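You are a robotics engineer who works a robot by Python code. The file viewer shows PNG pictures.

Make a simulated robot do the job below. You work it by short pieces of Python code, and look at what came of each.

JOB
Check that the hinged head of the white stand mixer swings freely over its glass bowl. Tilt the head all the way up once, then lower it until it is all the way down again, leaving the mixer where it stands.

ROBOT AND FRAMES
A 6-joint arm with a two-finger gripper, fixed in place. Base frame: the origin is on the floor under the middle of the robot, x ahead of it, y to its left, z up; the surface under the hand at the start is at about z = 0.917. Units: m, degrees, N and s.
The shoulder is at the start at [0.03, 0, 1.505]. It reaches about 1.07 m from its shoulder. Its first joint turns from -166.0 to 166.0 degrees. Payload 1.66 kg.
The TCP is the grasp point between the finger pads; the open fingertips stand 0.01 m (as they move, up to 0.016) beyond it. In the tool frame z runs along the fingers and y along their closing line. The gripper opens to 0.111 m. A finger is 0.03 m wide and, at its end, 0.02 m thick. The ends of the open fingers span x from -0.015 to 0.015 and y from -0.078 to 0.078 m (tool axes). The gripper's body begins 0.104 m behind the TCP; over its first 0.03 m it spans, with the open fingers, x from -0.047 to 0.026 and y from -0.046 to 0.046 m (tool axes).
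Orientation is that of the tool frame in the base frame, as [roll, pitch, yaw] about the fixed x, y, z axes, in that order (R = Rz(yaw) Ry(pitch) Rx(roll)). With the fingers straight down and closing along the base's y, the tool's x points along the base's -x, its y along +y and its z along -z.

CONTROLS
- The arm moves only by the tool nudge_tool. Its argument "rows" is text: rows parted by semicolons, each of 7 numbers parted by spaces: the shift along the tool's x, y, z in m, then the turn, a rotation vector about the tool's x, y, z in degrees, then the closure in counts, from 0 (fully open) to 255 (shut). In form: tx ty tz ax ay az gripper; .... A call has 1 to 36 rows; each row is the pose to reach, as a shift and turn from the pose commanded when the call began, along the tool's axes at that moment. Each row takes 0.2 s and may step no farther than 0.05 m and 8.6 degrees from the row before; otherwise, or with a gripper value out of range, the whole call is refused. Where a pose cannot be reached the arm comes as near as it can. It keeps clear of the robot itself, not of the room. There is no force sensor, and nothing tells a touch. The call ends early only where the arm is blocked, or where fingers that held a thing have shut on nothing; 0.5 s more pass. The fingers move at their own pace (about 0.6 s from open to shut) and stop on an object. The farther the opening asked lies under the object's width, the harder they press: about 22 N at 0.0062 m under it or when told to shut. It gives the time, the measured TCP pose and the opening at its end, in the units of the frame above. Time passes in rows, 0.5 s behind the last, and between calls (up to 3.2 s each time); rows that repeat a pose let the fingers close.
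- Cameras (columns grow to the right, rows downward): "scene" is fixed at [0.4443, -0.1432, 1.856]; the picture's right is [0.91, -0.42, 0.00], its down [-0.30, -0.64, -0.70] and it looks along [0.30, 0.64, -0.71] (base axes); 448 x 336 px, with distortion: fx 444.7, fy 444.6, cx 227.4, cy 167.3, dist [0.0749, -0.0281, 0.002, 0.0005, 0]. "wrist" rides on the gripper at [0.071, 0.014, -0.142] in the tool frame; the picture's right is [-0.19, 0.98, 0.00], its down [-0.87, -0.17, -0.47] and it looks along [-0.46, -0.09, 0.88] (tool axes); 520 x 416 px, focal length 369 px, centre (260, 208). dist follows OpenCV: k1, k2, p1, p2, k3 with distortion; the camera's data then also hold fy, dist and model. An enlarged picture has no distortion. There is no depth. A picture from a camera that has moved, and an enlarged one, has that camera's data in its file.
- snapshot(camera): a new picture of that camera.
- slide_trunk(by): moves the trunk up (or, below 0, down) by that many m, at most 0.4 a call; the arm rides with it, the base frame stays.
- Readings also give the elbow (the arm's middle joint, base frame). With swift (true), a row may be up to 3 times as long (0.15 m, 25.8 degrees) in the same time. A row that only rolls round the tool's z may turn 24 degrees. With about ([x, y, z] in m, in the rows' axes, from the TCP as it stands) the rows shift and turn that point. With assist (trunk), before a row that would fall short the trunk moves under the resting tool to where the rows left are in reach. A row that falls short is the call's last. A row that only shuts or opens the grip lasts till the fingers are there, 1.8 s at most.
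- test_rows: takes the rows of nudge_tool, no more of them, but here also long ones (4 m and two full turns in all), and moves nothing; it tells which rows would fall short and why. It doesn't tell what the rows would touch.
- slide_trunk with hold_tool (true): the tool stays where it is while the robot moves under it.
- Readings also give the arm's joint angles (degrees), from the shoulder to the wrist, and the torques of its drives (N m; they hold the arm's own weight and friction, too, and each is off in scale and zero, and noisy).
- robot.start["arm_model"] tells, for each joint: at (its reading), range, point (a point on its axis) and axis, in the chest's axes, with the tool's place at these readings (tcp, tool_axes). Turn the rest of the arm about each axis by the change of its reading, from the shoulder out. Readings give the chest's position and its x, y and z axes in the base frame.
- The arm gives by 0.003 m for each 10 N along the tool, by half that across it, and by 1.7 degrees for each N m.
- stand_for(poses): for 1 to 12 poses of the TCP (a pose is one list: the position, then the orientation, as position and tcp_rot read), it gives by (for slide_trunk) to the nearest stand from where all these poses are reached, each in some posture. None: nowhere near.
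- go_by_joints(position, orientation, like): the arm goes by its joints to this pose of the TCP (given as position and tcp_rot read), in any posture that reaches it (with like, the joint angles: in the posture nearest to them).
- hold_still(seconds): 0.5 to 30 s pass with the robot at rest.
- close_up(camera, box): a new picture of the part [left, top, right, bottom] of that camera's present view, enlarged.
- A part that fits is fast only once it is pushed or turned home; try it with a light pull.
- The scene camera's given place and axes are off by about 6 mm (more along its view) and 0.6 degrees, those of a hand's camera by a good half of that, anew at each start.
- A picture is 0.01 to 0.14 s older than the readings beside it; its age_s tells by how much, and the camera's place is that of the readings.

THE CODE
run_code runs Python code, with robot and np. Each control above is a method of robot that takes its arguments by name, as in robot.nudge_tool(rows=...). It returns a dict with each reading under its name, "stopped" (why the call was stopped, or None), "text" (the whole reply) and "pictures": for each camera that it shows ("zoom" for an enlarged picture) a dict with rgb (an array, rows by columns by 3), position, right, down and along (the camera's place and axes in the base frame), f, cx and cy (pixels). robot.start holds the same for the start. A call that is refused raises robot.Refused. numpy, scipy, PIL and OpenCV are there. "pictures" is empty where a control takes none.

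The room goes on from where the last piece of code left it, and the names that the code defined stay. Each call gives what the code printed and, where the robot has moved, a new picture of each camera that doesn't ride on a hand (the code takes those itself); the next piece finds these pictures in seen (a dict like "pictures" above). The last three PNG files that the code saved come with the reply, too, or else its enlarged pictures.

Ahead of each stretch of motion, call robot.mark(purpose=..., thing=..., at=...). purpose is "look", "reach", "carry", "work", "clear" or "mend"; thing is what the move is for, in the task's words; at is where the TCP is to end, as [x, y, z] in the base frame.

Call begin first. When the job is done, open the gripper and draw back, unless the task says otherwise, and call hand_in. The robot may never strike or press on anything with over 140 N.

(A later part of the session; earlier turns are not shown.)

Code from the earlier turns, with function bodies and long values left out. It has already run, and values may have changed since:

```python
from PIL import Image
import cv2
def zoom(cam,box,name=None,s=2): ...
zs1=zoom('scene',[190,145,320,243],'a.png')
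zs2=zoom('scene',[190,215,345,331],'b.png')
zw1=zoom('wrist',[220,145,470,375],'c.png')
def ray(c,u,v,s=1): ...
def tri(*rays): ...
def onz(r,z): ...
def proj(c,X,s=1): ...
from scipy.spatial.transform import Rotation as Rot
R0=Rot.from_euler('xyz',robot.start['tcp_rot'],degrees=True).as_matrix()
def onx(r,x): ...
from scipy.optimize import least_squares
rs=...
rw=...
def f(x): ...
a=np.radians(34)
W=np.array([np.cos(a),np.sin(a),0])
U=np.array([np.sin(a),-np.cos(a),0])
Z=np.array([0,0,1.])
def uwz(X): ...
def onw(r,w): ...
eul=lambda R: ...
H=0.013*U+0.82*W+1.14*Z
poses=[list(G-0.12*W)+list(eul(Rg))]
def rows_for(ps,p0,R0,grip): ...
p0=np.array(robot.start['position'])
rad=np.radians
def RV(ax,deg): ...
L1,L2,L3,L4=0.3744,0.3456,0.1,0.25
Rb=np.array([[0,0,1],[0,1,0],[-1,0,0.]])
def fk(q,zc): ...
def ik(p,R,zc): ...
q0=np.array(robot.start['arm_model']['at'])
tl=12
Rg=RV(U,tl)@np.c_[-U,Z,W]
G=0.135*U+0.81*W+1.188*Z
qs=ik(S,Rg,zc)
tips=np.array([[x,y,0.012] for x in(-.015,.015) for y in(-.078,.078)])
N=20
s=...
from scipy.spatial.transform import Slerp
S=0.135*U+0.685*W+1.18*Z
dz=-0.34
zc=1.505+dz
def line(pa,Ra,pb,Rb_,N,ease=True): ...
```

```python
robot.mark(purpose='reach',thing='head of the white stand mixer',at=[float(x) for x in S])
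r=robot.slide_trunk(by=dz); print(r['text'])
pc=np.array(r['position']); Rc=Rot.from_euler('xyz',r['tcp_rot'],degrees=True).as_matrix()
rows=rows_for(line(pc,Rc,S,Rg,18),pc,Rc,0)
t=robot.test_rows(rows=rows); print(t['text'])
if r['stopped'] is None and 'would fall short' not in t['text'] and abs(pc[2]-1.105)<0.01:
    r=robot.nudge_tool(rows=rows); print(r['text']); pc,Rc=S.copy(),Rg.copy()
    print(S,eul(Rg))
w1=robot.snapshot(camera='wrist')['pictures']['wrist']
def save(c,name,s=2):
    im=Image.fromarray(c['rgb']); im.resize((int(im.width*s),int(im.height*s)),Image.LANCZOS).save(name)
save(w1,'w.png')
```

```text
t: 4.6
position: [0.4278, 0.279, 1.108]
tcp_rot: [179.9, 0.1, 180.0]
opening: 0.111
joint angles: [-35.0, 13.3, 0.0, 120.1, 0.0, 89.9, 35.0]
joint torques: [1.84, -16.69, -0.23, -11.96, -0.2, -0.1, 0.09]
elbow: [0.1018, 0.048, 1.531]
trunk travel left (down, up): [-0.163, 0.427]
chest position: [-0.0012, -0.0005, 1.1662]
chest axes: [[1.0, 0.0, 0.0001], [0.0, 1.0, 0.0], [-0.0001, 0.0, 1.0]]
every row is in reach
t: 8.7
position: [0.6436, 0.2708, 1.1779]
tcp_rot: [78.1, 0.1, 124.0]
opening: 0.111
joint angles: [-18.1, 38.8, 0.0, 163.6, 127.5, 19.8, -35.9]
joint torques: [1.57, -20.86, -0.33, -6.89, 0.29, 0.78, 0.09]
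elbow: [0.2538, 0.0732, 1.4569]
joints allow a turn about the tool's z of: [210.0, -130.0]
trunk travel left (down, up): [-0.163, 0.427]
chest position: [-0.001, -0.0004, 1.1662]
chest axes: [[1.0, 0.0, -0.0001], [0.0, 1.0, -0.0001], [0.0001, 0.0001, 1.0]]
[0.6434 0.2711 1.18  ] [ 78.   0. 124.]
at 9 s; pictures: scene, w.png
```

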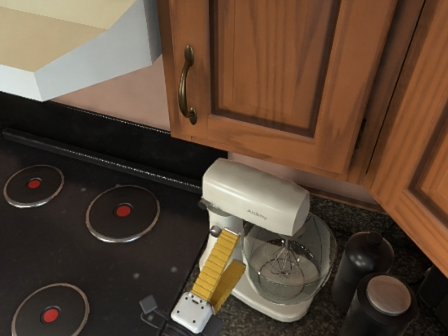

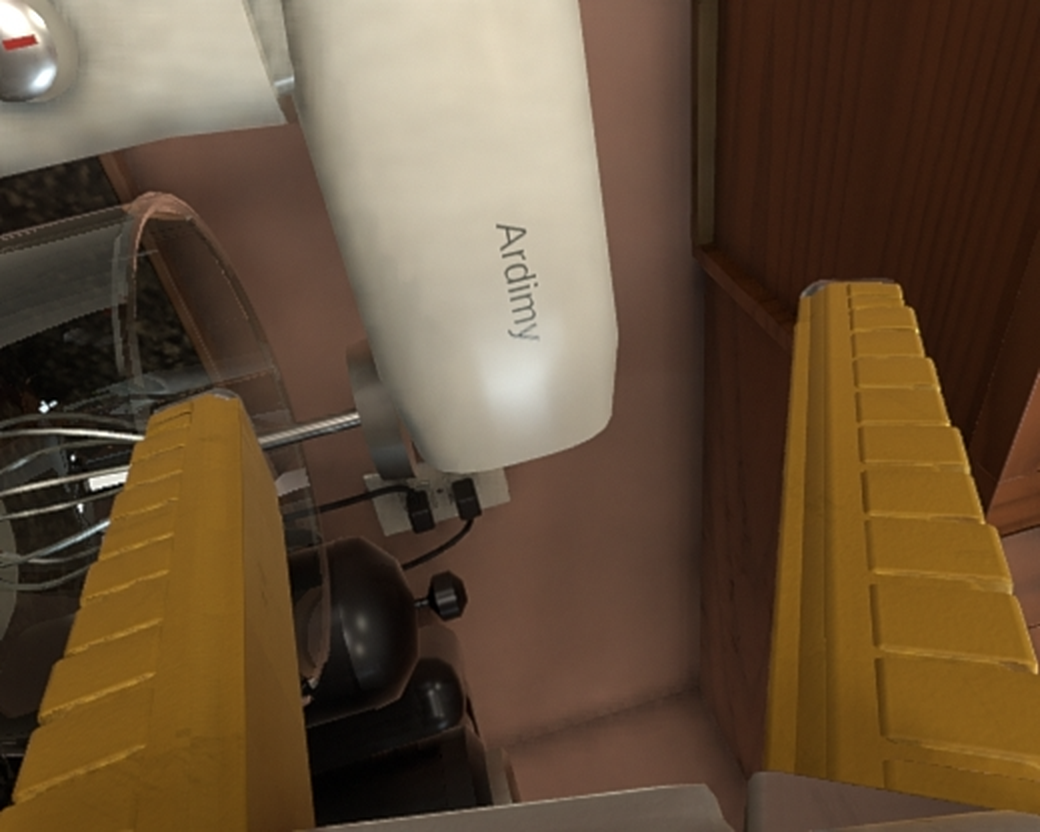

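```python
print(uwz(w1['position']))
for n,a,b,c in [('dial',(168,598),(553,241),(20,42)),('A',(397,455),(492,506),(497,225)),('y',(528,495),(417,575),(538,341))]:
    for rr in ([ray(zs1,*a,2),ray(zw1,*b,2),ray(w1,*c,2)],[ray(zw1,*b,2),ray(w1,*c,2)],[ray(zs1,*a,2),ray(w1,*c,2)]):
        X,e=tri(*rr); print(n,uwz(X),np.array(e))
print('bottom')
for p in [(283,0),(300,120),(335,230),(372,345),(395,405),(425,462)]:
    print(p,uwz(onw(ray(w1,*p,2),0.79)),uwz(onw(ray(w1,*p,2),0.82)))
print('top')
for p in [(579,0),(597,160),(608,250),(618,340),(611,420)]:
    print(p,uwz(onw(ray(w1,*p,2),0.79)),uwz(onw(ray(w1,*p,2),0.805)))
print('hub, column')
for p in [(347,355),(380,478),(358,418),(265,440),(285,123),(160,138),(160,194)]:
    print(p,uwz(onw(ray(w1,*p,2),0.822)))
print('cab')
for p in [(695,10),(697,255),(790,345),(985,510),(1035,270)]:
    print(p,onz(ray(w1,*p,2),1.365))
z1=zoom('wrist',[90,0,330,250],'a.png')
z2=zoom('wrist',[330,0,520,330],'b.png')
zs4=zoom('scene',[185,170,260,226],'c.png')
```

```text
[0.0635 0.547  1.1612]
dial [0.0477 0.7577 1.0879] [0.0019 0.0006 0.002 ]
dial [0.0469 0.7572 1.0891] [0.001 0.001]
dial [0.0476 0.7574 1.0878] [0.0019 0.0019]
A [0.1179 0.7718 1.1897] [0.0026 0.0008 0.0022]
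A [0.1167 0.7719 1.1908] [0.0007 0.0007]
A [0.1179 0.771  1.1896] [0.0024 0.0024]
y [0.1584 0.7737 1.1956] [0.0022 0.0006 0.0017]
y [0.1572 0.7735 1.1966] [0.0003 0.0003]
y [0.1586 0.7732 1.1956] [0.0019 0.0019]
bottom
(283, 0) [0.046  0.79   1.1472] [0.0438 0.82   1.1454]
(300, 120) [0.0765 0.79   1.1418] [0.0781 0.82   1.1395]
(335, 230) [0.1096 0.79   1.1421] [0.1153 0.82   1.1397]
(372, 345) [0.1497 0.79   1.1425] [0.1603 0.82   1.1402]
(395, 405) [0.1736 0.79   1.144 ] [0.1872 0.82   1.1419]
(425, 462) [0.1993 0.79   1.1485] [0.2161 0.82   1.1469]
top
(579, 0) [0.0613 0.79   1.2307] [0.0612 0.805  1.235 ]
(597, 160) [0.1074 0.79   1.2296] [0.1101 0.805  1.2338]
(608, 250) [0.1375 0.79   1.2291] [0.1421 0.805  1.2333]
(618, 340) [0.1712 0.79   1.2282] [0.1779 0.805  1.2323]
(611, 420) [0.203  0.79   1.2211] [0.2116 0.805  1.2248]
hub, column
(347, 355) [0.1625 0.822  1.1298]
(380, 478) [0.2189 0.822  1.1269]
(358, 418) [0.1895 0.822  1.1261]
(265, 440) [0.1884 0.822  1.0888]
(285, 123) [0.0781 0.822  1.1343]
(160, 138) [0.0743 0.822  1.0944]
(160, 194) [0.0909 0.822  1.0876]
cab
(695, 10) [0.8859 0.5043 1.365 ]
(697, 255) [0.9959 0.389  1.365 ]
(790, 345) [0.9029 0.2979 1.365 ]
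(985, 510) [0.785  0.1976 1.365 ]
(1035, 270) [0.7192 0.281  1.365 ]
{'f': 614.6, 'cx': 343.2, 'cy': 346.1} (416, 520, 3)
{'f': 465.6, 'cx': 192.2, 'cy': 262.2} (416, 520, 3)
{'f': 2646.5, 'cx': 253.0, 'cy': -16.0} (333, 448, 3)
at 9 s; pictures: a.png, b.png, c.png
```

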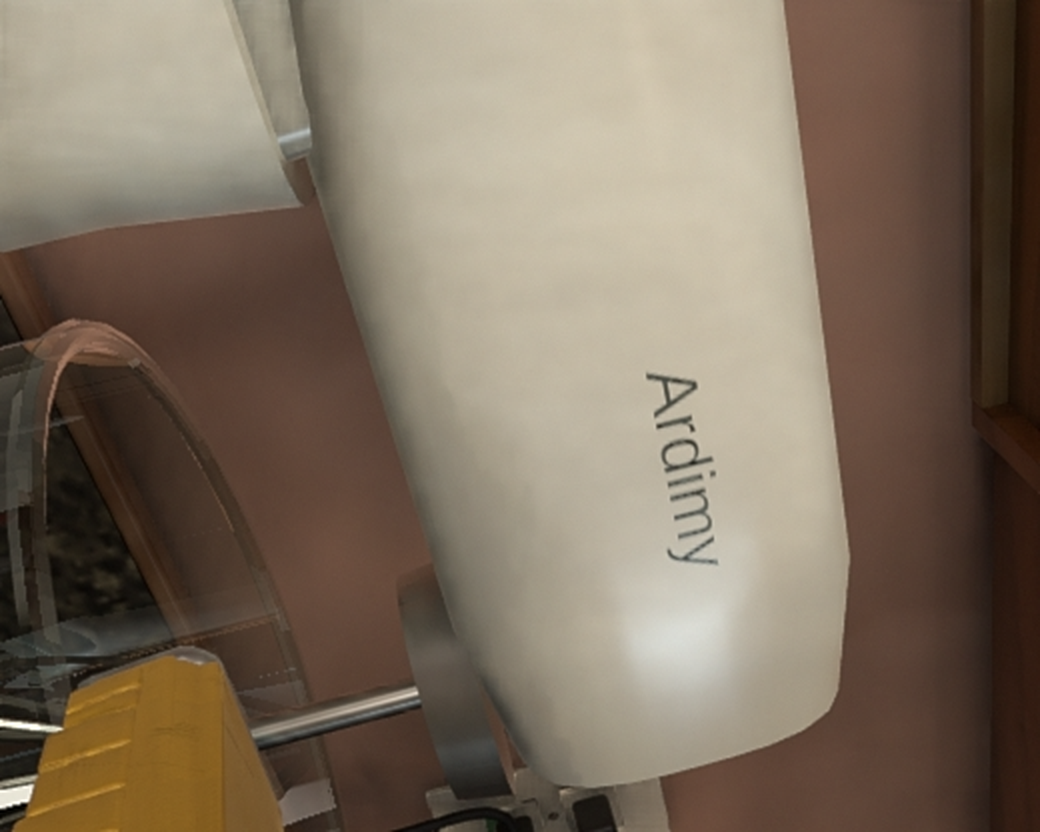

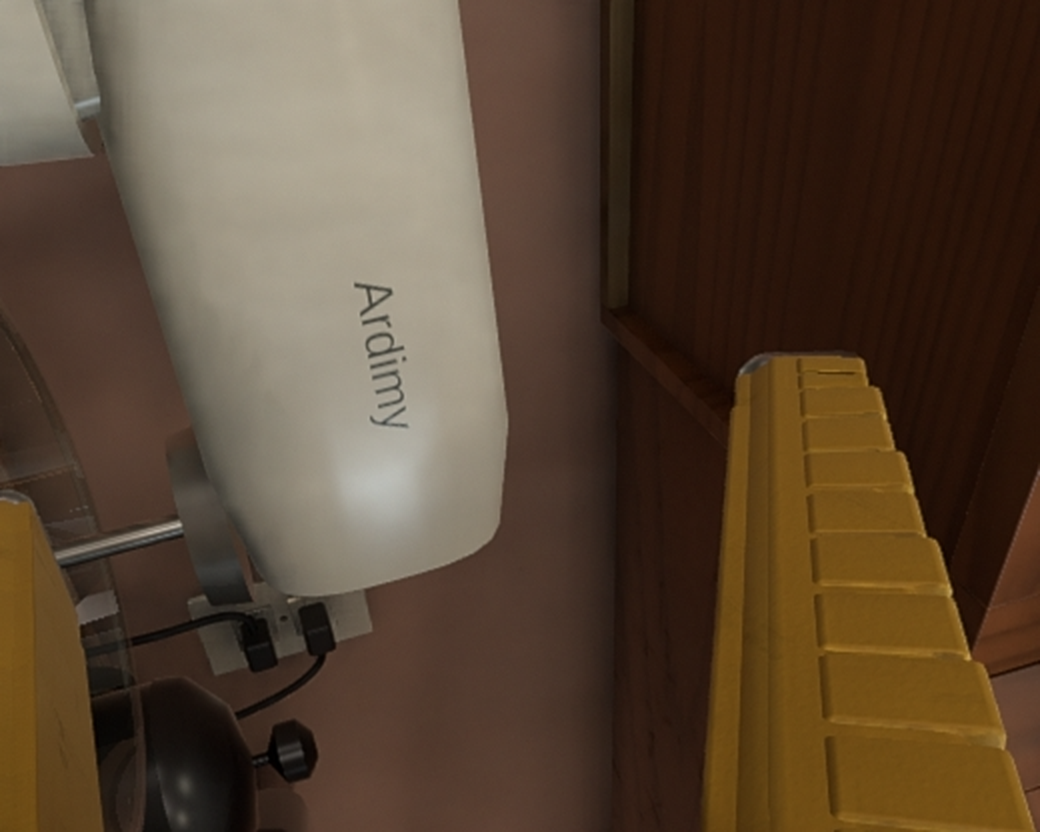

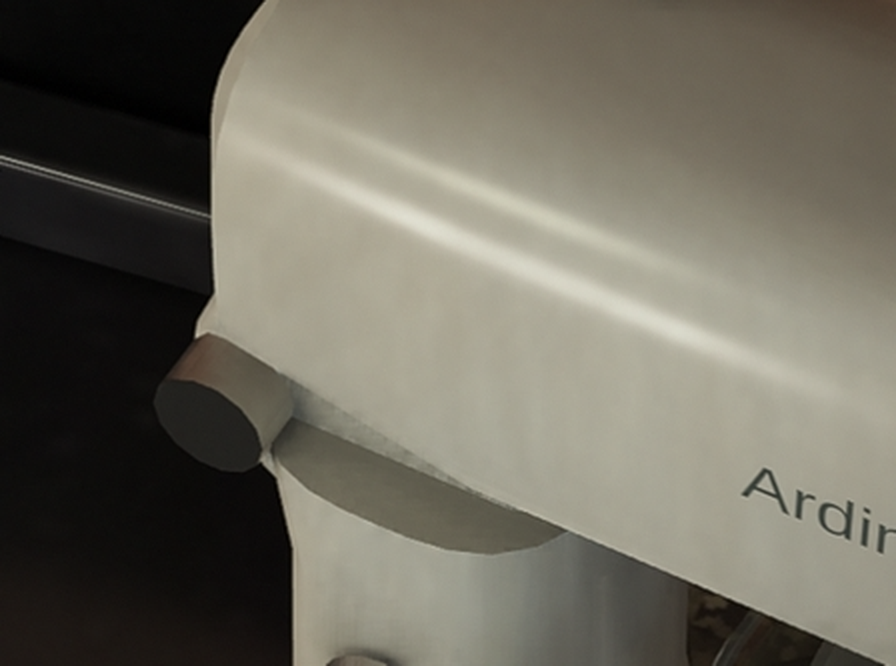

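```python
def rect(c,z,ur=(-0.04,0.32),wr=(0.70,0.94),res=0.0004):
    us=np.arange(*ur,res); ws=np.arange(wr[1],wr[0],-res)
    uu,ww=np.meshgrid(us,ws); X=uu.reshape(-1,1)*U+ww.reshape(-1,1)*W+z*Z
    m=proj(c,X).reshape(*uu.shape,2).astype(np.float32)
    im=cv2.remap(c['rgb'],m[...,0],m[...,1],cv2.INTER_CUBIC).copy()
    for w in np.arange(wr[0],wr[1],0.02):
        y=int(round((wr[1]-w)/res)); im[min(y,im.shape[0]-1),::4]=(0,255,0); cv2.putText(im,'%.2f'%w,(0,y),0,0.4,(255,255,0))
    for u in np.arange(0,ur[1],0.05):
        x=int(round((u-ur[0])/res)); im[::4,x]=(0,255,0); cv2.putText(im,'%.2f'%u,(x,12),0,0.4,(255,255,0))
    return im
Image.fromarray(np.vstack([rect(zs2,0.935),rect(zw1,0.935)])).save('a.png')
Image.fromarray(np.vstack([rect(zs1,1.185),rect(zw1,1.1875)])).save('b.png')
Image.fromarray(np.vstack([rect(zs4,1.131,(-0.02,0.12),(0.75,0.84),0.00016),rect(zw1,1.134,(-0.02,0.12),(0.75,0.84),0.00016)])).save('c.png')
```

```text
at 9 s; pictures: a.png, b.png, c.png
```

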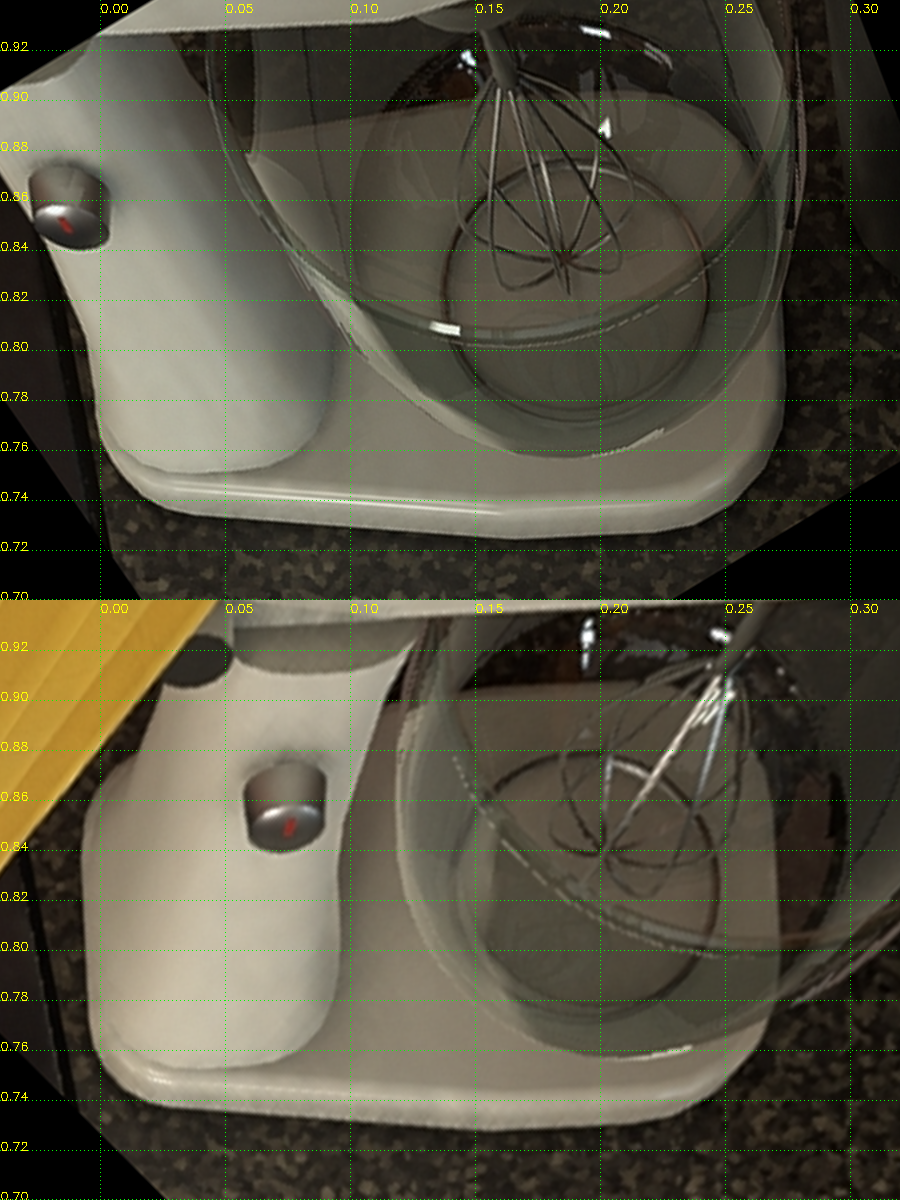

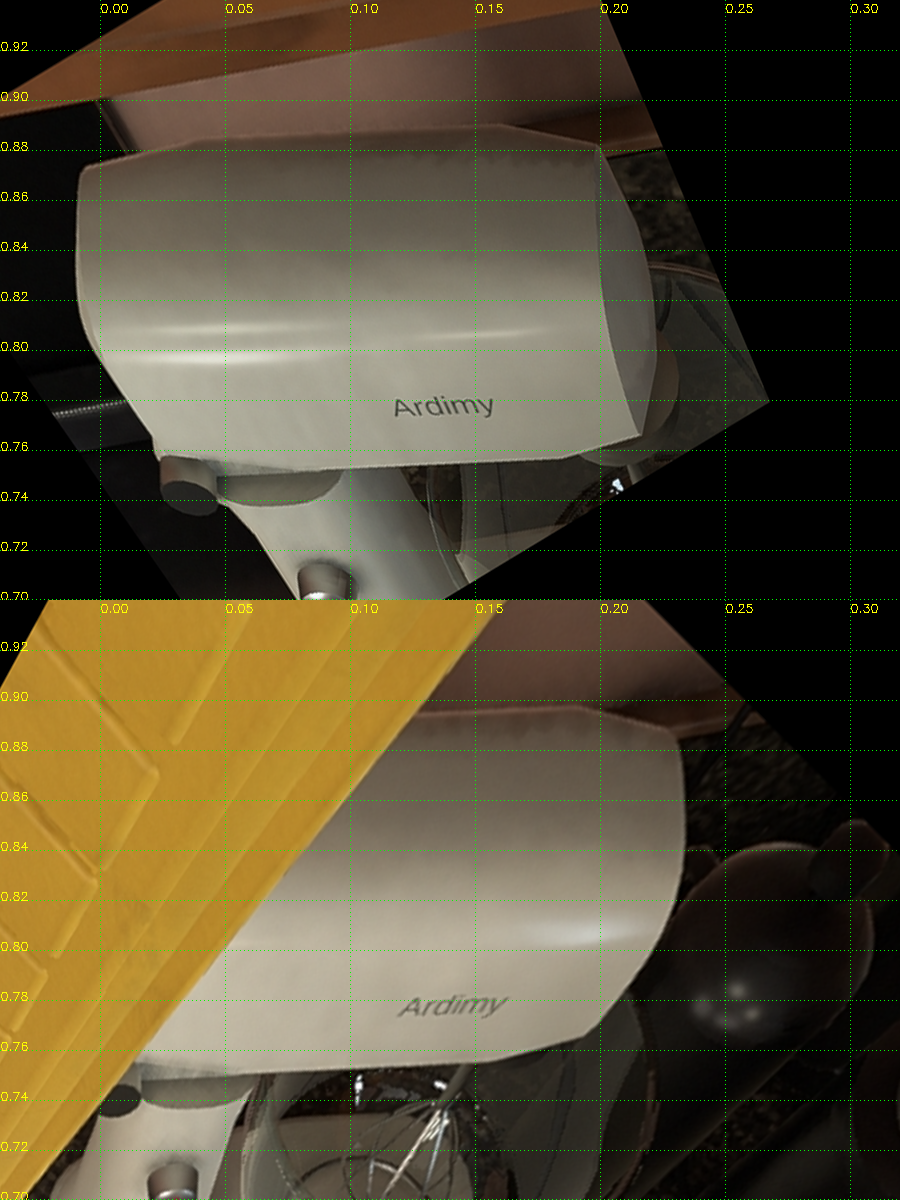

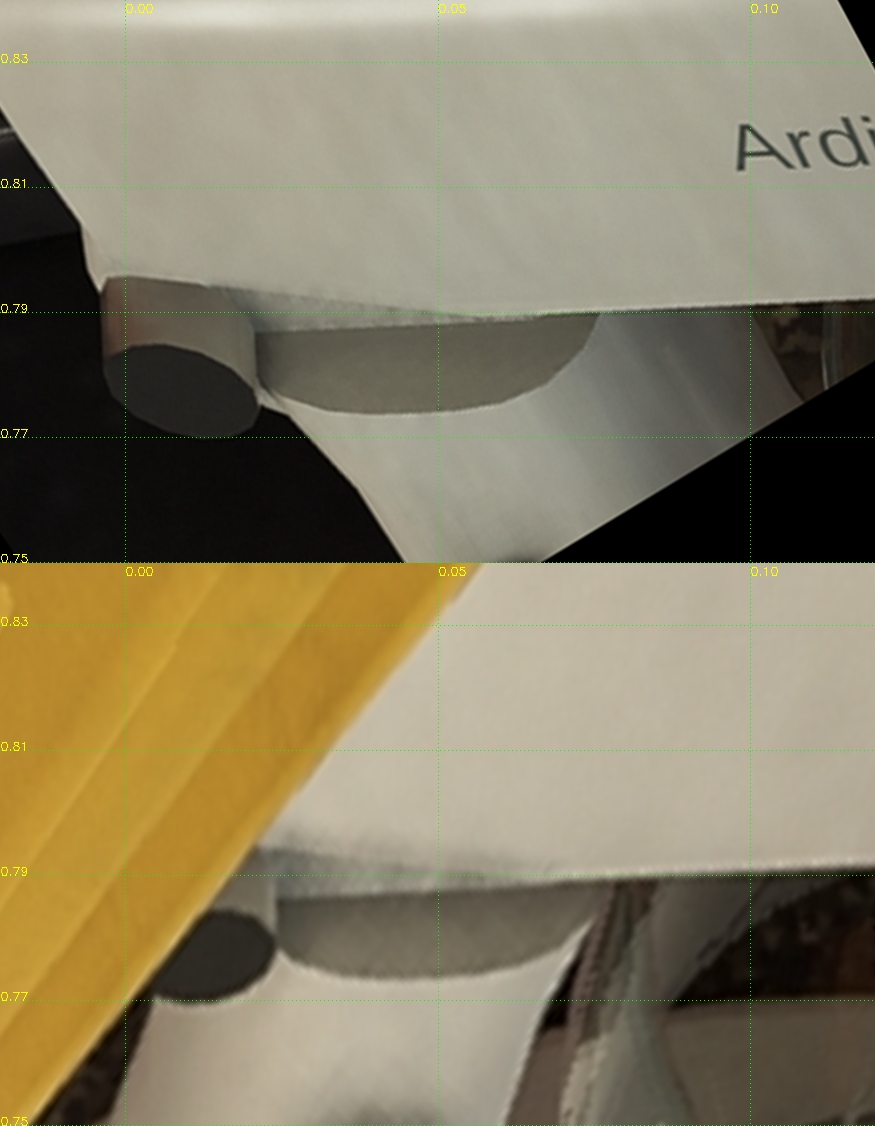

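```python
U0,W0=U.copy(),W.copy()
a=rad(36.2); W=np.array([np.cos(a),np.sin(a),0]); U=np.array([np.sin(a),-np.cos(a),0])
# shift of scene camera so that it agrees with the wrist-wrist points
offs=[]
for a_,b,c in [((168,598),(553,241),(20,42)),((397,455),(492,506),(497,225)),((528,495),(417,575),(538,341))]:
    X,_=tri(ray(zw1,*b,2),ray(w1,*c,2)); p,d=ray(zs1,*a_,2); v=X-p; offs.append(v-d*(v@d)); print(uwz(X),offs[-1])
off=np.mean(offs,0)
def fix(c): c=dict(c); c['position']=np.array([0.4443,-0.1432,1.856])+off; return c
Hc,e=tri(ray(fix(zs4),210,425,2),ray(zw1,677,272,2)); print('hinge',uwz(Hc),e)
def n2(c,p):
    o,d=ray(c,*p,2); o2=np.array([o@W,o[2]]); d2=np.array([d@W,d[2]]); n=np.array([-d2[1],d2[0]])/np.linalg.norm(d2)
    if n@(o2-[0.82,1.187])<0: n=-n
    return n,n@o2
T=[n2(fix(zs1),(450,539)),n2(fix(zs1),(600,210)),n2(zw1,(450,478)),n2(zw1,(640,692)),n2(w1,(360,310)),n2(w1,(607,240)),(np.array([-1,0.]),-0.7675)]
def hs(x,n):
    q=x[4]/(x[4]-1); return n@x[:2]+(abs(x[2]*n[0])**q+abs(x[3]*n[1])**q)**(1/q)
s=least_squares(lambda x:[1000*(hs(x,n)-h) for n,h in T],[0.815,1.187,0.05,0.046,3.5]); print(s.x,s.fun); cs=s.x
for tl in (8,10,12):
  for back in (0.010,0.015,0.02):
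    for zz in (1.182,1.185,1.188):
        t2=np.array([cs[0]-back,zz]); nl=np.array([-np.sin(rad(19-tl)),-np.cos(rad(19-tl))]); nu=np.array([-np.sin(rad(19+tl)),np.cos(rad(19+tl))])
        print(tl,back,zz,'gap low %.4f up %.4f'%(nl@t2+0.053-hs(cs,nl),nu@t2+0.053-hs(cs,nu)))
```

```text
[0.0759 0.7549 1.0891] [-0.0012  0.0025  0.0014]
[0.1462 0.7669 1.1908] [-0.0008  0.0035  0.0022]
[0.1867 0.7669 1.1966] [-0.0009  0.0031  0.0017]
hinge [0.0421 0.7686 1.1447] [0.000622189216343524, 0.0006221892163433455]
[0.8135 1.1864 0.046  0.0457 3.4142] [ 0.6401  0.0545 -0.638  -0.0592  0.0007  0.0071 -0.0051]
8 0.01 1.182 gap low 0.0113 up 0.0022
8 0.01 1.185 gap low 0.0083 up 0.0049
8 0.01 1.188 gap low 0.0054 up 0.0075
8 0.015 1.182 gap low 0.0122 up 0.0045
8 0.015 1.185 gap low 0.0093 up 0.0071
8 0.015 1.188 gap low 0.0063 up 0.0098
8 0.02 1.182 gap low 0.0132 up 0.0067
8 0.02 1.185 gap low 0.0102 up 0.0094
8 0.02 1.188 gap low 0.0073 up 0.0121
10 0.01 1.182 gap low 0.0114 up 0.0023
10 0.01 1.185 gap low 0.0085 up 0.0049
10 0.01 1.188 gap low 0.0055 up 0.0075
10 0.015 1.182 gap low 0.0122 up 0.0047
10 0.015 1.185 gap low 0.0093 up 0.0073
10 0.015 1.188 gap low 0.0063 up 0.0099
10 0.02 1.182 gap low 0.0130 up 0.0071
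10 0.02 1.185 gap low 0.0100 up 0.0097
10 0.02 1.188 gap low 0.0071 up 0.0123
12 0.01 1.182 gap low 0.0116 up 0.0023
12 0.01 1.185 gap low 0.0086 up 0.0049
12 0.01 1.188 gap low 0.0056 up 0.0075
12 0.015 1.182 gap low 0.0122 up 0.0049
12 0.015 1.185 gap low 0.0092 up 0.0075
12 0.015 1.188 gap low 0.0062 up 0.0101
12 0.02 1.182 gap low 0.0128 up 0.0075
12 0.02 1.185 gap low 0.0098 up 0.0101
12 0.02 1.188 gap low 0.0069 up 0.0126
at 9 s; pictures: none, as the robot has not moved
```

```python
H=0.0421*U+0.8135*W+1.1447*Z
G=0.164*U+0.8015*W+1.1865*Z
Rg=RV(U,11)@np.c_[-U,Z,W]
pc=np.array([0.6435,0.271,1.1783])
def go(ps,grip):
    global pc,Rc
    rows=rows_for(ps,pc,Rc,grip)
    t=robot.test_rows(rows=rows)
    if 'would fall short' in t['text']: print(t['text']); return None
    r=robot.nudge_tool(rows=rows); pc,Rc=ps[-1][0].copy(),ps[-1][1].copy()
    Rm=Rot.from_euler('xyz',r['tcp_rot'],degrees=True).as_matrix()
    print('stopped',r['stopped'],'t',r['t'],'err uwz',uwz(np.array(r['position'])-pc),'rot err',Rot.from_matrix(Rc.T@Rm).as_rotvec(degrees=True).round(2),'open',r['opening'],'\n q',r['joint angles'],'tau',r['joint torques'])
    return r
robot.mark(purpose='reach',thing='head of the white stand mixer',at=[float(x) for x in G])
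r=go(line(pc,Rc,G,Rg,8),0)
w2=robot.snapshot(camera='wrist')['pictures']['wrist']; save(w2,'w.png')
zs5=zoom('scene',[150,140,350,290],'a.png')
```

```text
stopped None t 10.9 err uwz [ 0.0014 -0.0001 -0.0007] rot err [ 0.   -0.06 -0.22] open 0.111 
 q [-20.8, 45.1, 0.0, 147.4, 126.2, 18.7, -34.9] tau [1.64, -25.93, -0.11, -9.47, 0.31, 0.75, 0.08]
{'f': 992.8, 'cx': 174.1, 'cy': 60.8} (333, 448, 3)
at 11 s; pictures: scene, w.png, a.png
```

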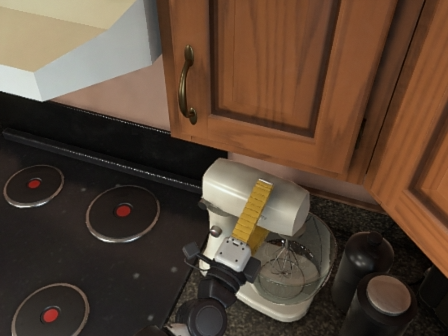

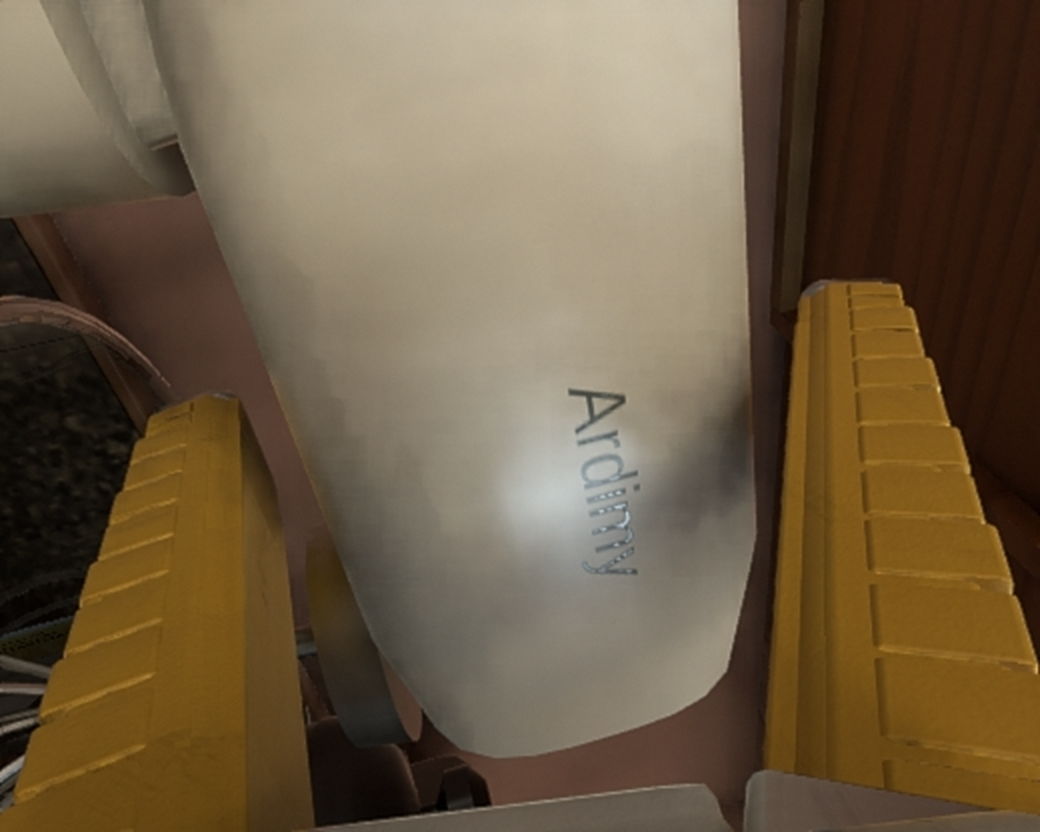

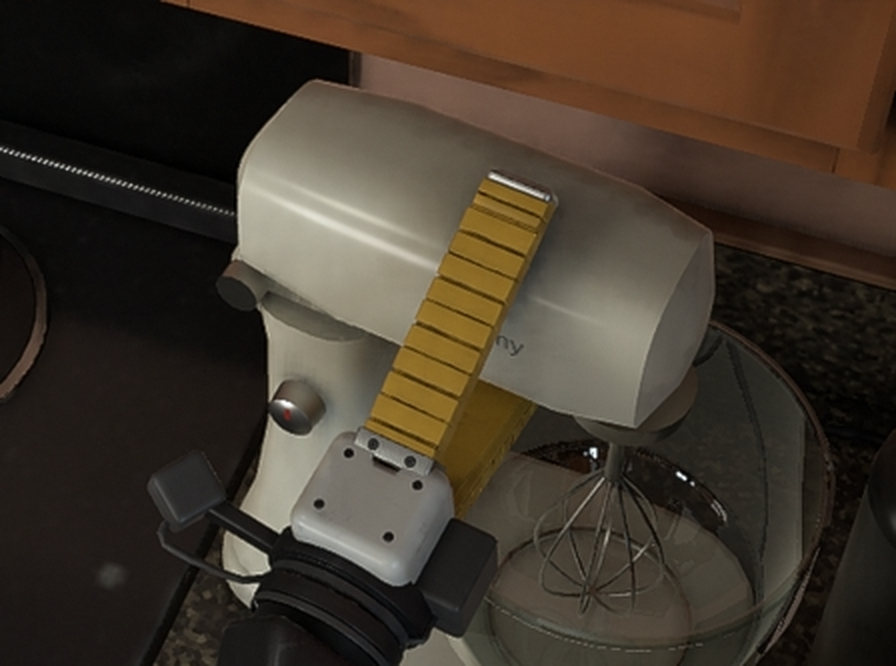

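```python
for b,c,d in [((492,506),(497,225),(569,390)),((417,575),(538,341),(637,574))]:
    X,e=tri(ray(zw1,*b,2),ray(w1,*c,2),ray(w2,*d,2)); print(uwz(X),e)
G=G+0.001*Z
robot.mark(purpose='reach',thing='head of the white stand mixer',at=[float(x) for x in G])
r=go([(G,Rg)],40)
w3=robot.snapshot(camera='wrist')['pictures']['wrist']; save(w3,'w.png')
zs6=zoom('scene',[150,140,350,290],'a.png')
```

```text
[0.1462 0.7665 1.1913] [0.0006159923797179883, 0.0010063584561366252, 0.0005329651164882541]
[0.1865 0.7658 1.1974] [0.00023926823211932547, 0.0011059191725710919, 0.001037253167010052]
stopped None t 11.7 err uwz [-0.0006 -0.0007 -0.0008] rot err [ 0.   -0.06 -0.22] open 0.0942 
 q [-20.8, 45.0, 0.0, 147.3, 126.2, 18.7, -34.9] tau [1.66, -26.2, -0.05, -9.98, 0.24, 0.78, 0.09]
{'f': 992.8, 'cx': 174.1, 'cy': 60.8} (333, 448, 3)
at 12 s; pictures: scene, w.png, a.png
```

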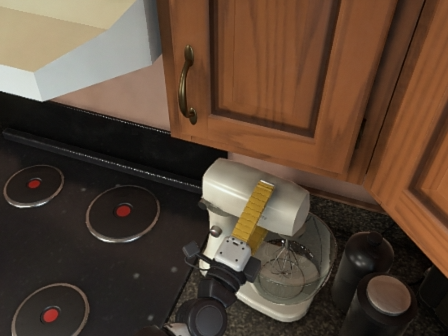

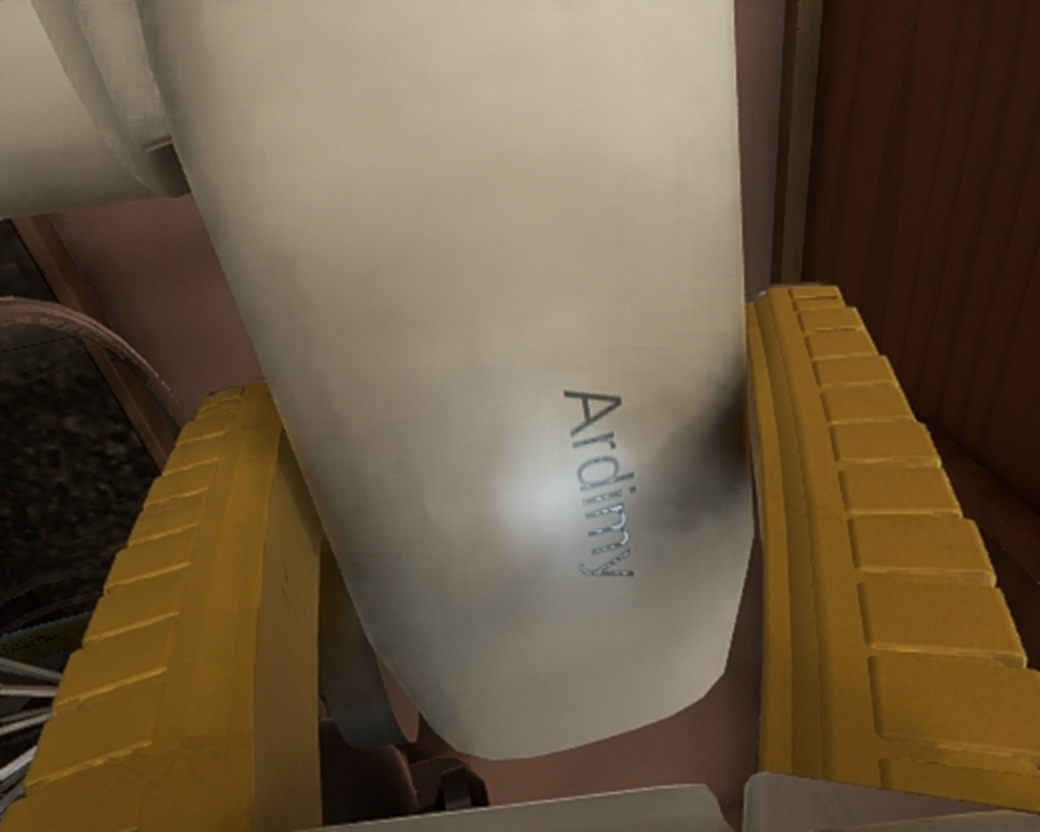

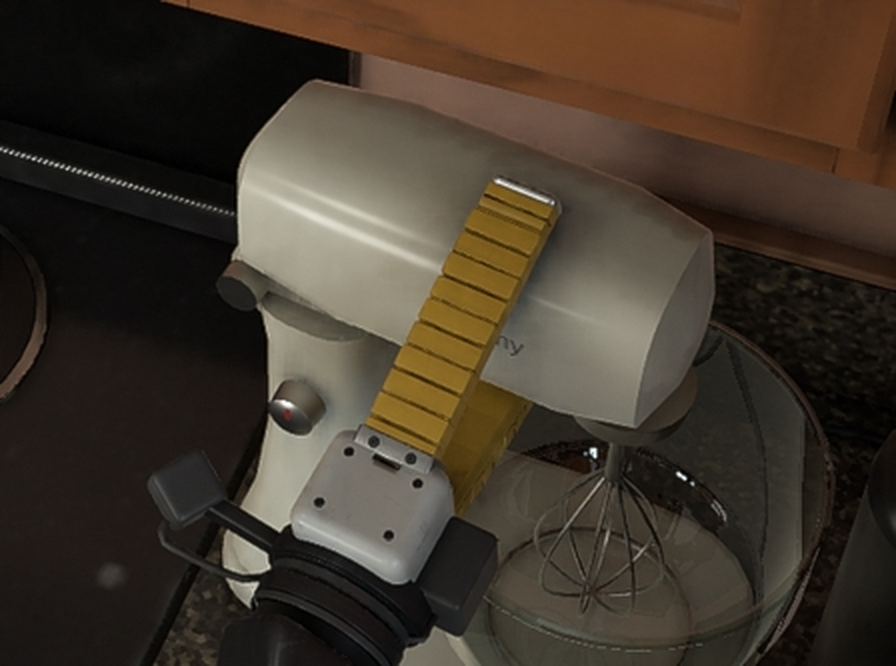

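```python
box=[170,120,370,336]
ref=robot.close_up(camera='scene',box=box)['pictures']['zoom']
def gray(c,s=3): return cv2.resize(cv2.cvtColor(c['rgb'],cv2.COLOR_RGB2GRAY),None,fx=s,fy=s,interpolation=cv2.INTER_CUBIC)
def track(c0,c1,p,h=10,sr=20,s=3):
    A,B=gray(c0,s),gray(c1,s); x,y=int(p[0]*s),int(p[1]*s); h*=s; sr*=s
    t=A[y-h:y+h,x-h:x+h]; x0,y0=max(x-h-sr,0),max(y-h-sr,0)
    m=cv2.matchTemplate(B[y0:y+h+sr,x0:x+h+sr],t,cv2.TM_CCOEFF_NORMED); _,v,_,l=cv2.minMaxLoc(m)
    return (round((l[0]+x0-(x-h))/s,1),round((l[1]+y0-(y-h))/s,1),round(v,2))
def transfer(c,p,c2):
    o,d=ray(c,*p,2); return proj(c2,o+d)[0]
feats={'dial':transfer(zs1,(175,595),ref),'pin':transfer(zs1,(90,413),ref),'basefront':transfer(zs2,(580,600),ref),'rim':transfer(zs2,(835,160),ref)}
def arc(t):
    Q=RV(-W,t); return H+Q@(G-H),Q@Rg
ang=0
def tilt(to,N,grip=40):
    global ang
    ss=np.arange(1,N+1)/N; ss=0.5*ss+0.5*ss*ss*(3-2*ss)
    r=go([arc(ang+(to-ang)*s) for s in ss],grip)
    if r is not None: ang=to
    return r
def check():
    z=robot.close_up(camera='scene',box=box)['pictures']['zoom']; w=robot.snapshot(camera='wrist')['pictures']['wrist']
    d={k:track(ref,z,p,9,12) for k,p in feats.items()}; d['text']=track(w3,w,(298,212),20,40)
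    print(ang,d); save(z,'a.png'); save(w,'w.png'); return d,z,w
robot.mark(purpose='work',thing='head of the white stand mixer',at=[float(x) for x in arc(12)[0]])
r=tilt(12,5); d,z12,w12=check()
```

```text
stopped None t 13.2 err uwz [ 0.0015  0.001  -0.0073] rot err [ 0.64 -0.29  0.45] open 0.1025 
 q [-21.0, 41.8, 0.0, 144.7, 121.5, 20.0, -41.7] tau [-1.02, -34.13, -0.24, -16.47, 2.03, 4.87, -0.15]
12 {'dial': (0.0, 0.0, 0.75), 'pin': (0.0, 0.0, 1.0), 'basefront': (0.0, 0.0, 1.0), 'rim': (0.0, 0.0, 1.0), 'text': (-10.7, 19.0, 0.84)}
at 14 s; pictures: scene, a.png, w.png
```

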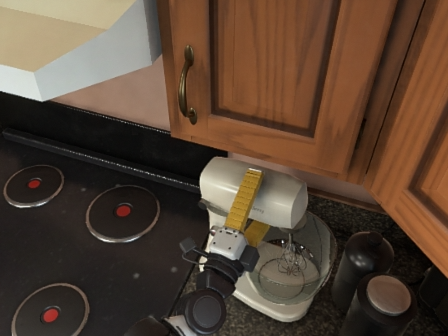

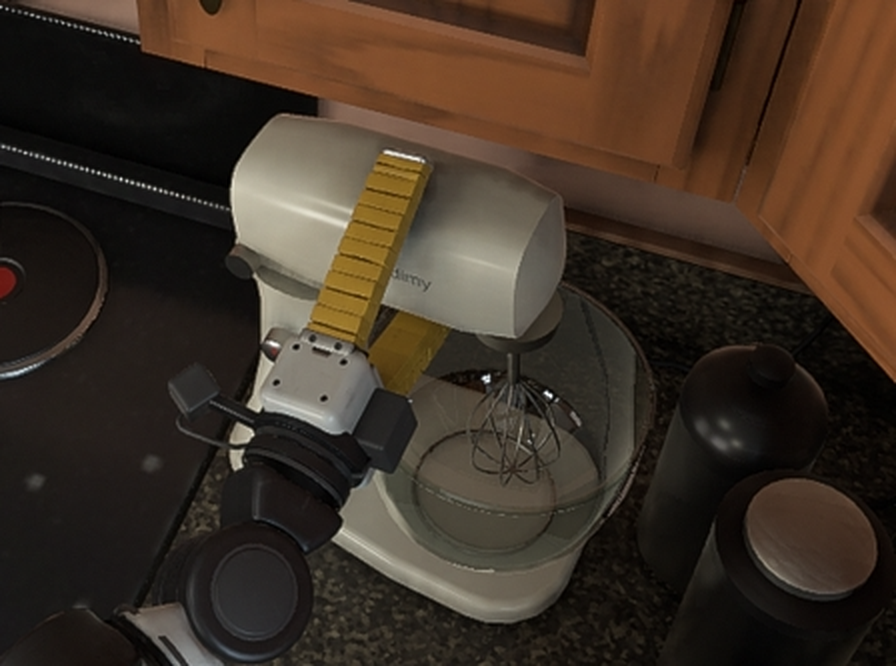

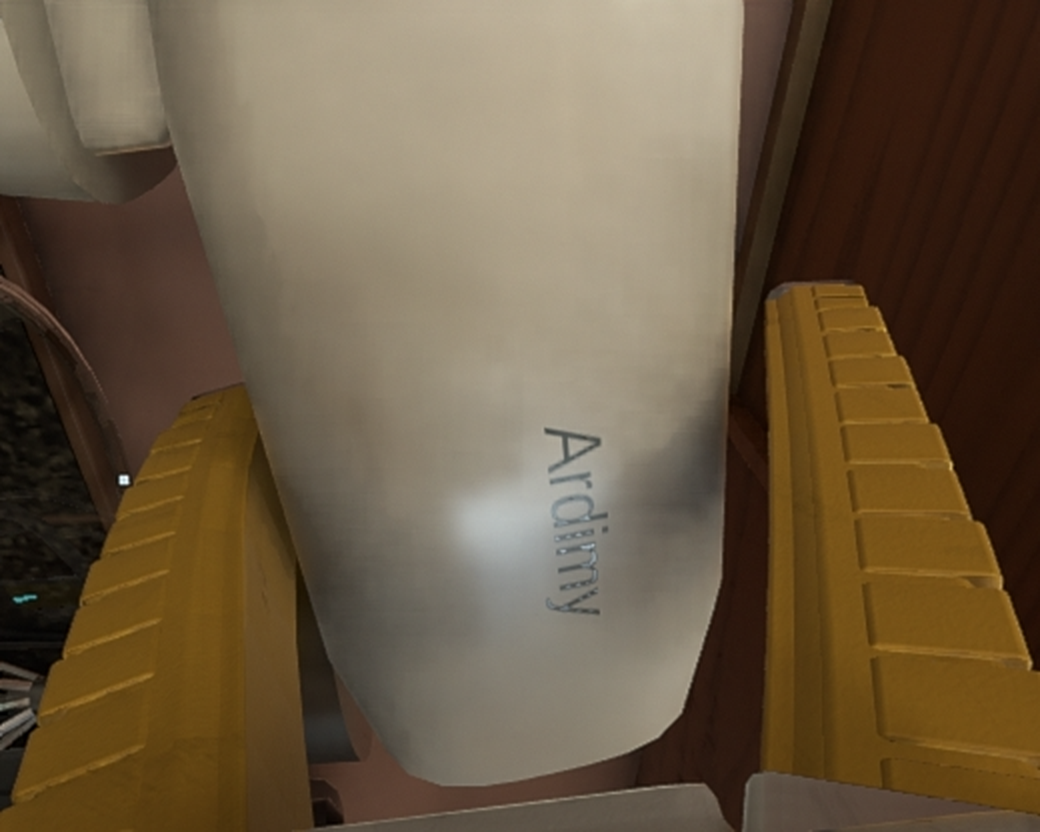

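```python
zs7=zoom('scene',[190,145,320,243],'a.png')
def overlay(c,pts,name,s=2):
    im=np.array(Image.fromarray(c['rgb']).resize((c['rgb'].shape[1]*s,c['rgb'].shape[0]*s),Image.LANCZOS))
    for p in proj(c,np.array(pts),s): cv2.circle(im,(int(round(p[0])),int(round(p[1]))),2,(255,0,0),-1)
    Image.fromarray(im).save(name)
hp={'nb':onw(ray(fix(zs1),698,617,2),0.7815),'ft':onw(ray(fix(zs1),812,320,2),0.8445),'y':onw(ray(fix(zs1),528,495,2),0.7665),'rear':onw(ray(fix(zs1),205,90,2),0.8445),'whisk':onw(ray(fix(zs2),535,337,2),0.8135)}
for k,v in hp.items(): print(k,uwz(v))
overlay(fix(zs7),[H+RV(-W,t)@(v-H) for v in hp.values() for t in range(0,14,2)],'a.png')
zs8=zoom('scene',[190,215,345,331])
overlay(fix(zs8),[H+RV(-W,t)@(v-H) for v in hp.values() for t in range(0,14,2)],'b.png')
```

```text
{'f': 1513.8, 'cx': 130.5, 'cy': 75.9} (333, 448, 3)
nb [0.2359 0.7815 1.155 ]
ft [0.2365 0.8445 1.2199]
y [0.1869 0.7665 1.197 ]
rear [0.0399 0.8445 1.2176]
whisk [0.2201 0.8135 0.9633]
{'f': 1292.2, 'cx': 108.3, 'cy': -137.5} (333, 448, 3)
at 16 s; pictures: a.png, b.png
```

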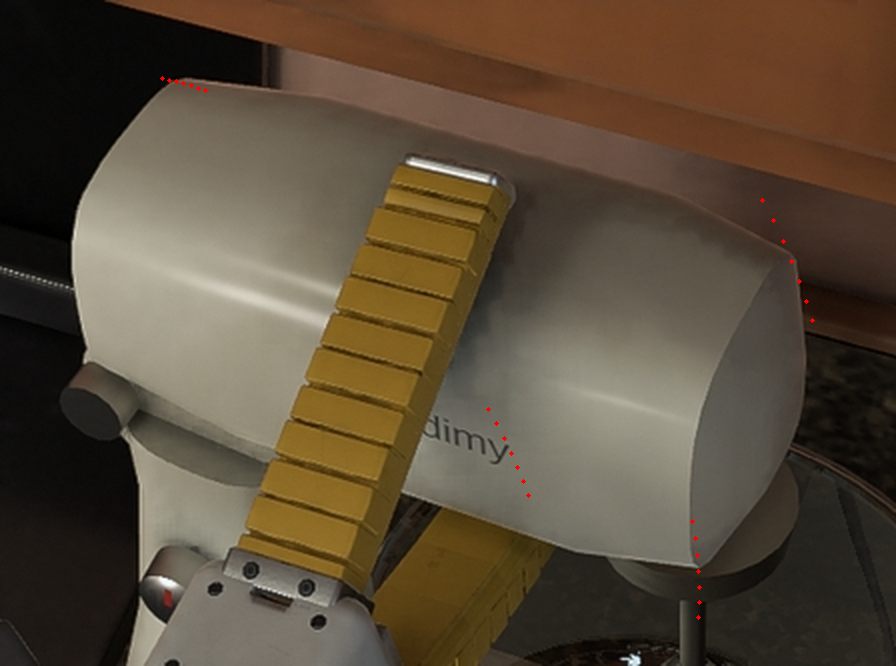

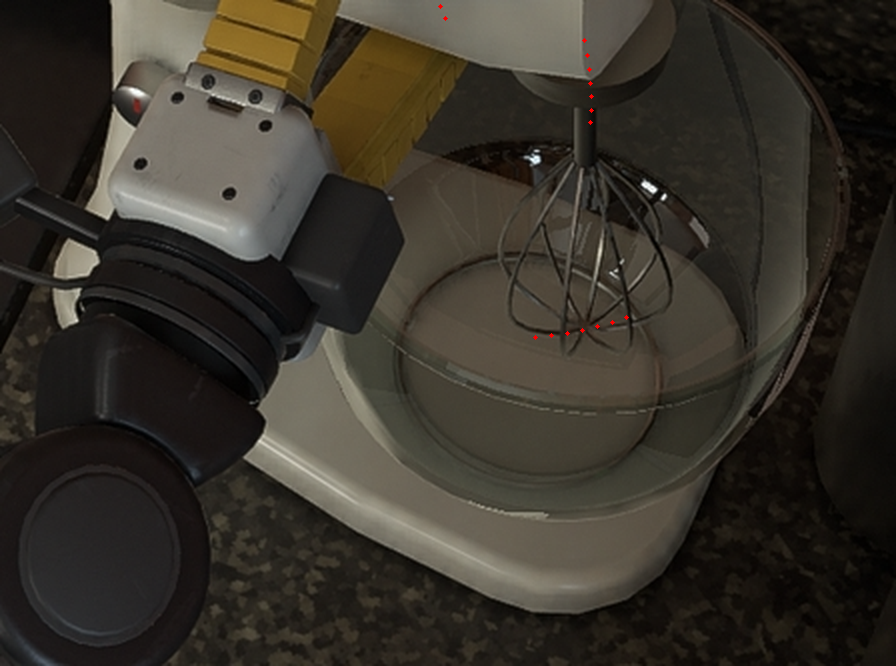

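```python
def force(r):
    q=r['joint angles']; tau=np.array(r['joint torques'][4:])-[-0.2,-0.08,0.08]
    A=RV(Z,-q[0]); B=A@RV([1,0,0],q[4]); C=B@RV([0,1,0],q[5])
    M=np.linalg.solve(np.array([A[:,0],B[:,1],C[:,0]]),tau); z=C[:,0]
    F=np.cross(M,z)/0.25-5.8*(Z-z*z[2]); return uwz(F).round(1)
print(force(r))
def arc(t):
    Q=RV(-W,t); dr=0.007*np.clip((t-12)/35,0,1); return H+Q@(G-H+dr*U),Q@Rg
def check():
    z=robot.close_up(camera='scene',box=box)['pictures']['zoom']; w=robot.snapshot(camera='wrist')['pictures']['wrist']
    d={k:track(ref,z,p,9,12) for k,p in feats.items()}; d['text']=track(w3,w,(298,212),20,40)
    print(ang,d); overlay(fix(z),[H+RV(-W,t)@(v-H) for v in hp.values() for t in range(0,75,5)],'a.png',3); save(w,'w.png'); return d,z,w
robot.mark(purpose='work',thing='head of the white stand mixer',at=[float(x) for x in arc(28)[0]])
r=tilt(28,7,60); print(force(r)); d,z28,w28=check()
```

```text
[-2.7 -5.3 28.5]
stopped None t 18.4 err uwz [ 0.0004  0.0006 -0.0055] rot err [0.92 0.15 1.15] open 0.0941 
 q [-21.7, 37.3, 0.0, 140.4, 115.2, 21.4, -50.9] tau [0.28, -31.86, -0.36, -17.89, 2.03, 3.61, -0.52]
[-0.9 -4.5 27.9]
28 {'dial': (11.3, -1.3, 0.46), 'pin': (0.0, 0.0, 0.96), 'basefront': (0.0, 0.0, 1.0), 'rim': (0.0, 0.0, 0.99), 'text': (0.0, 8.3, 0.75)}
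at 18 s; pictures: scene, a.png, w.png
```

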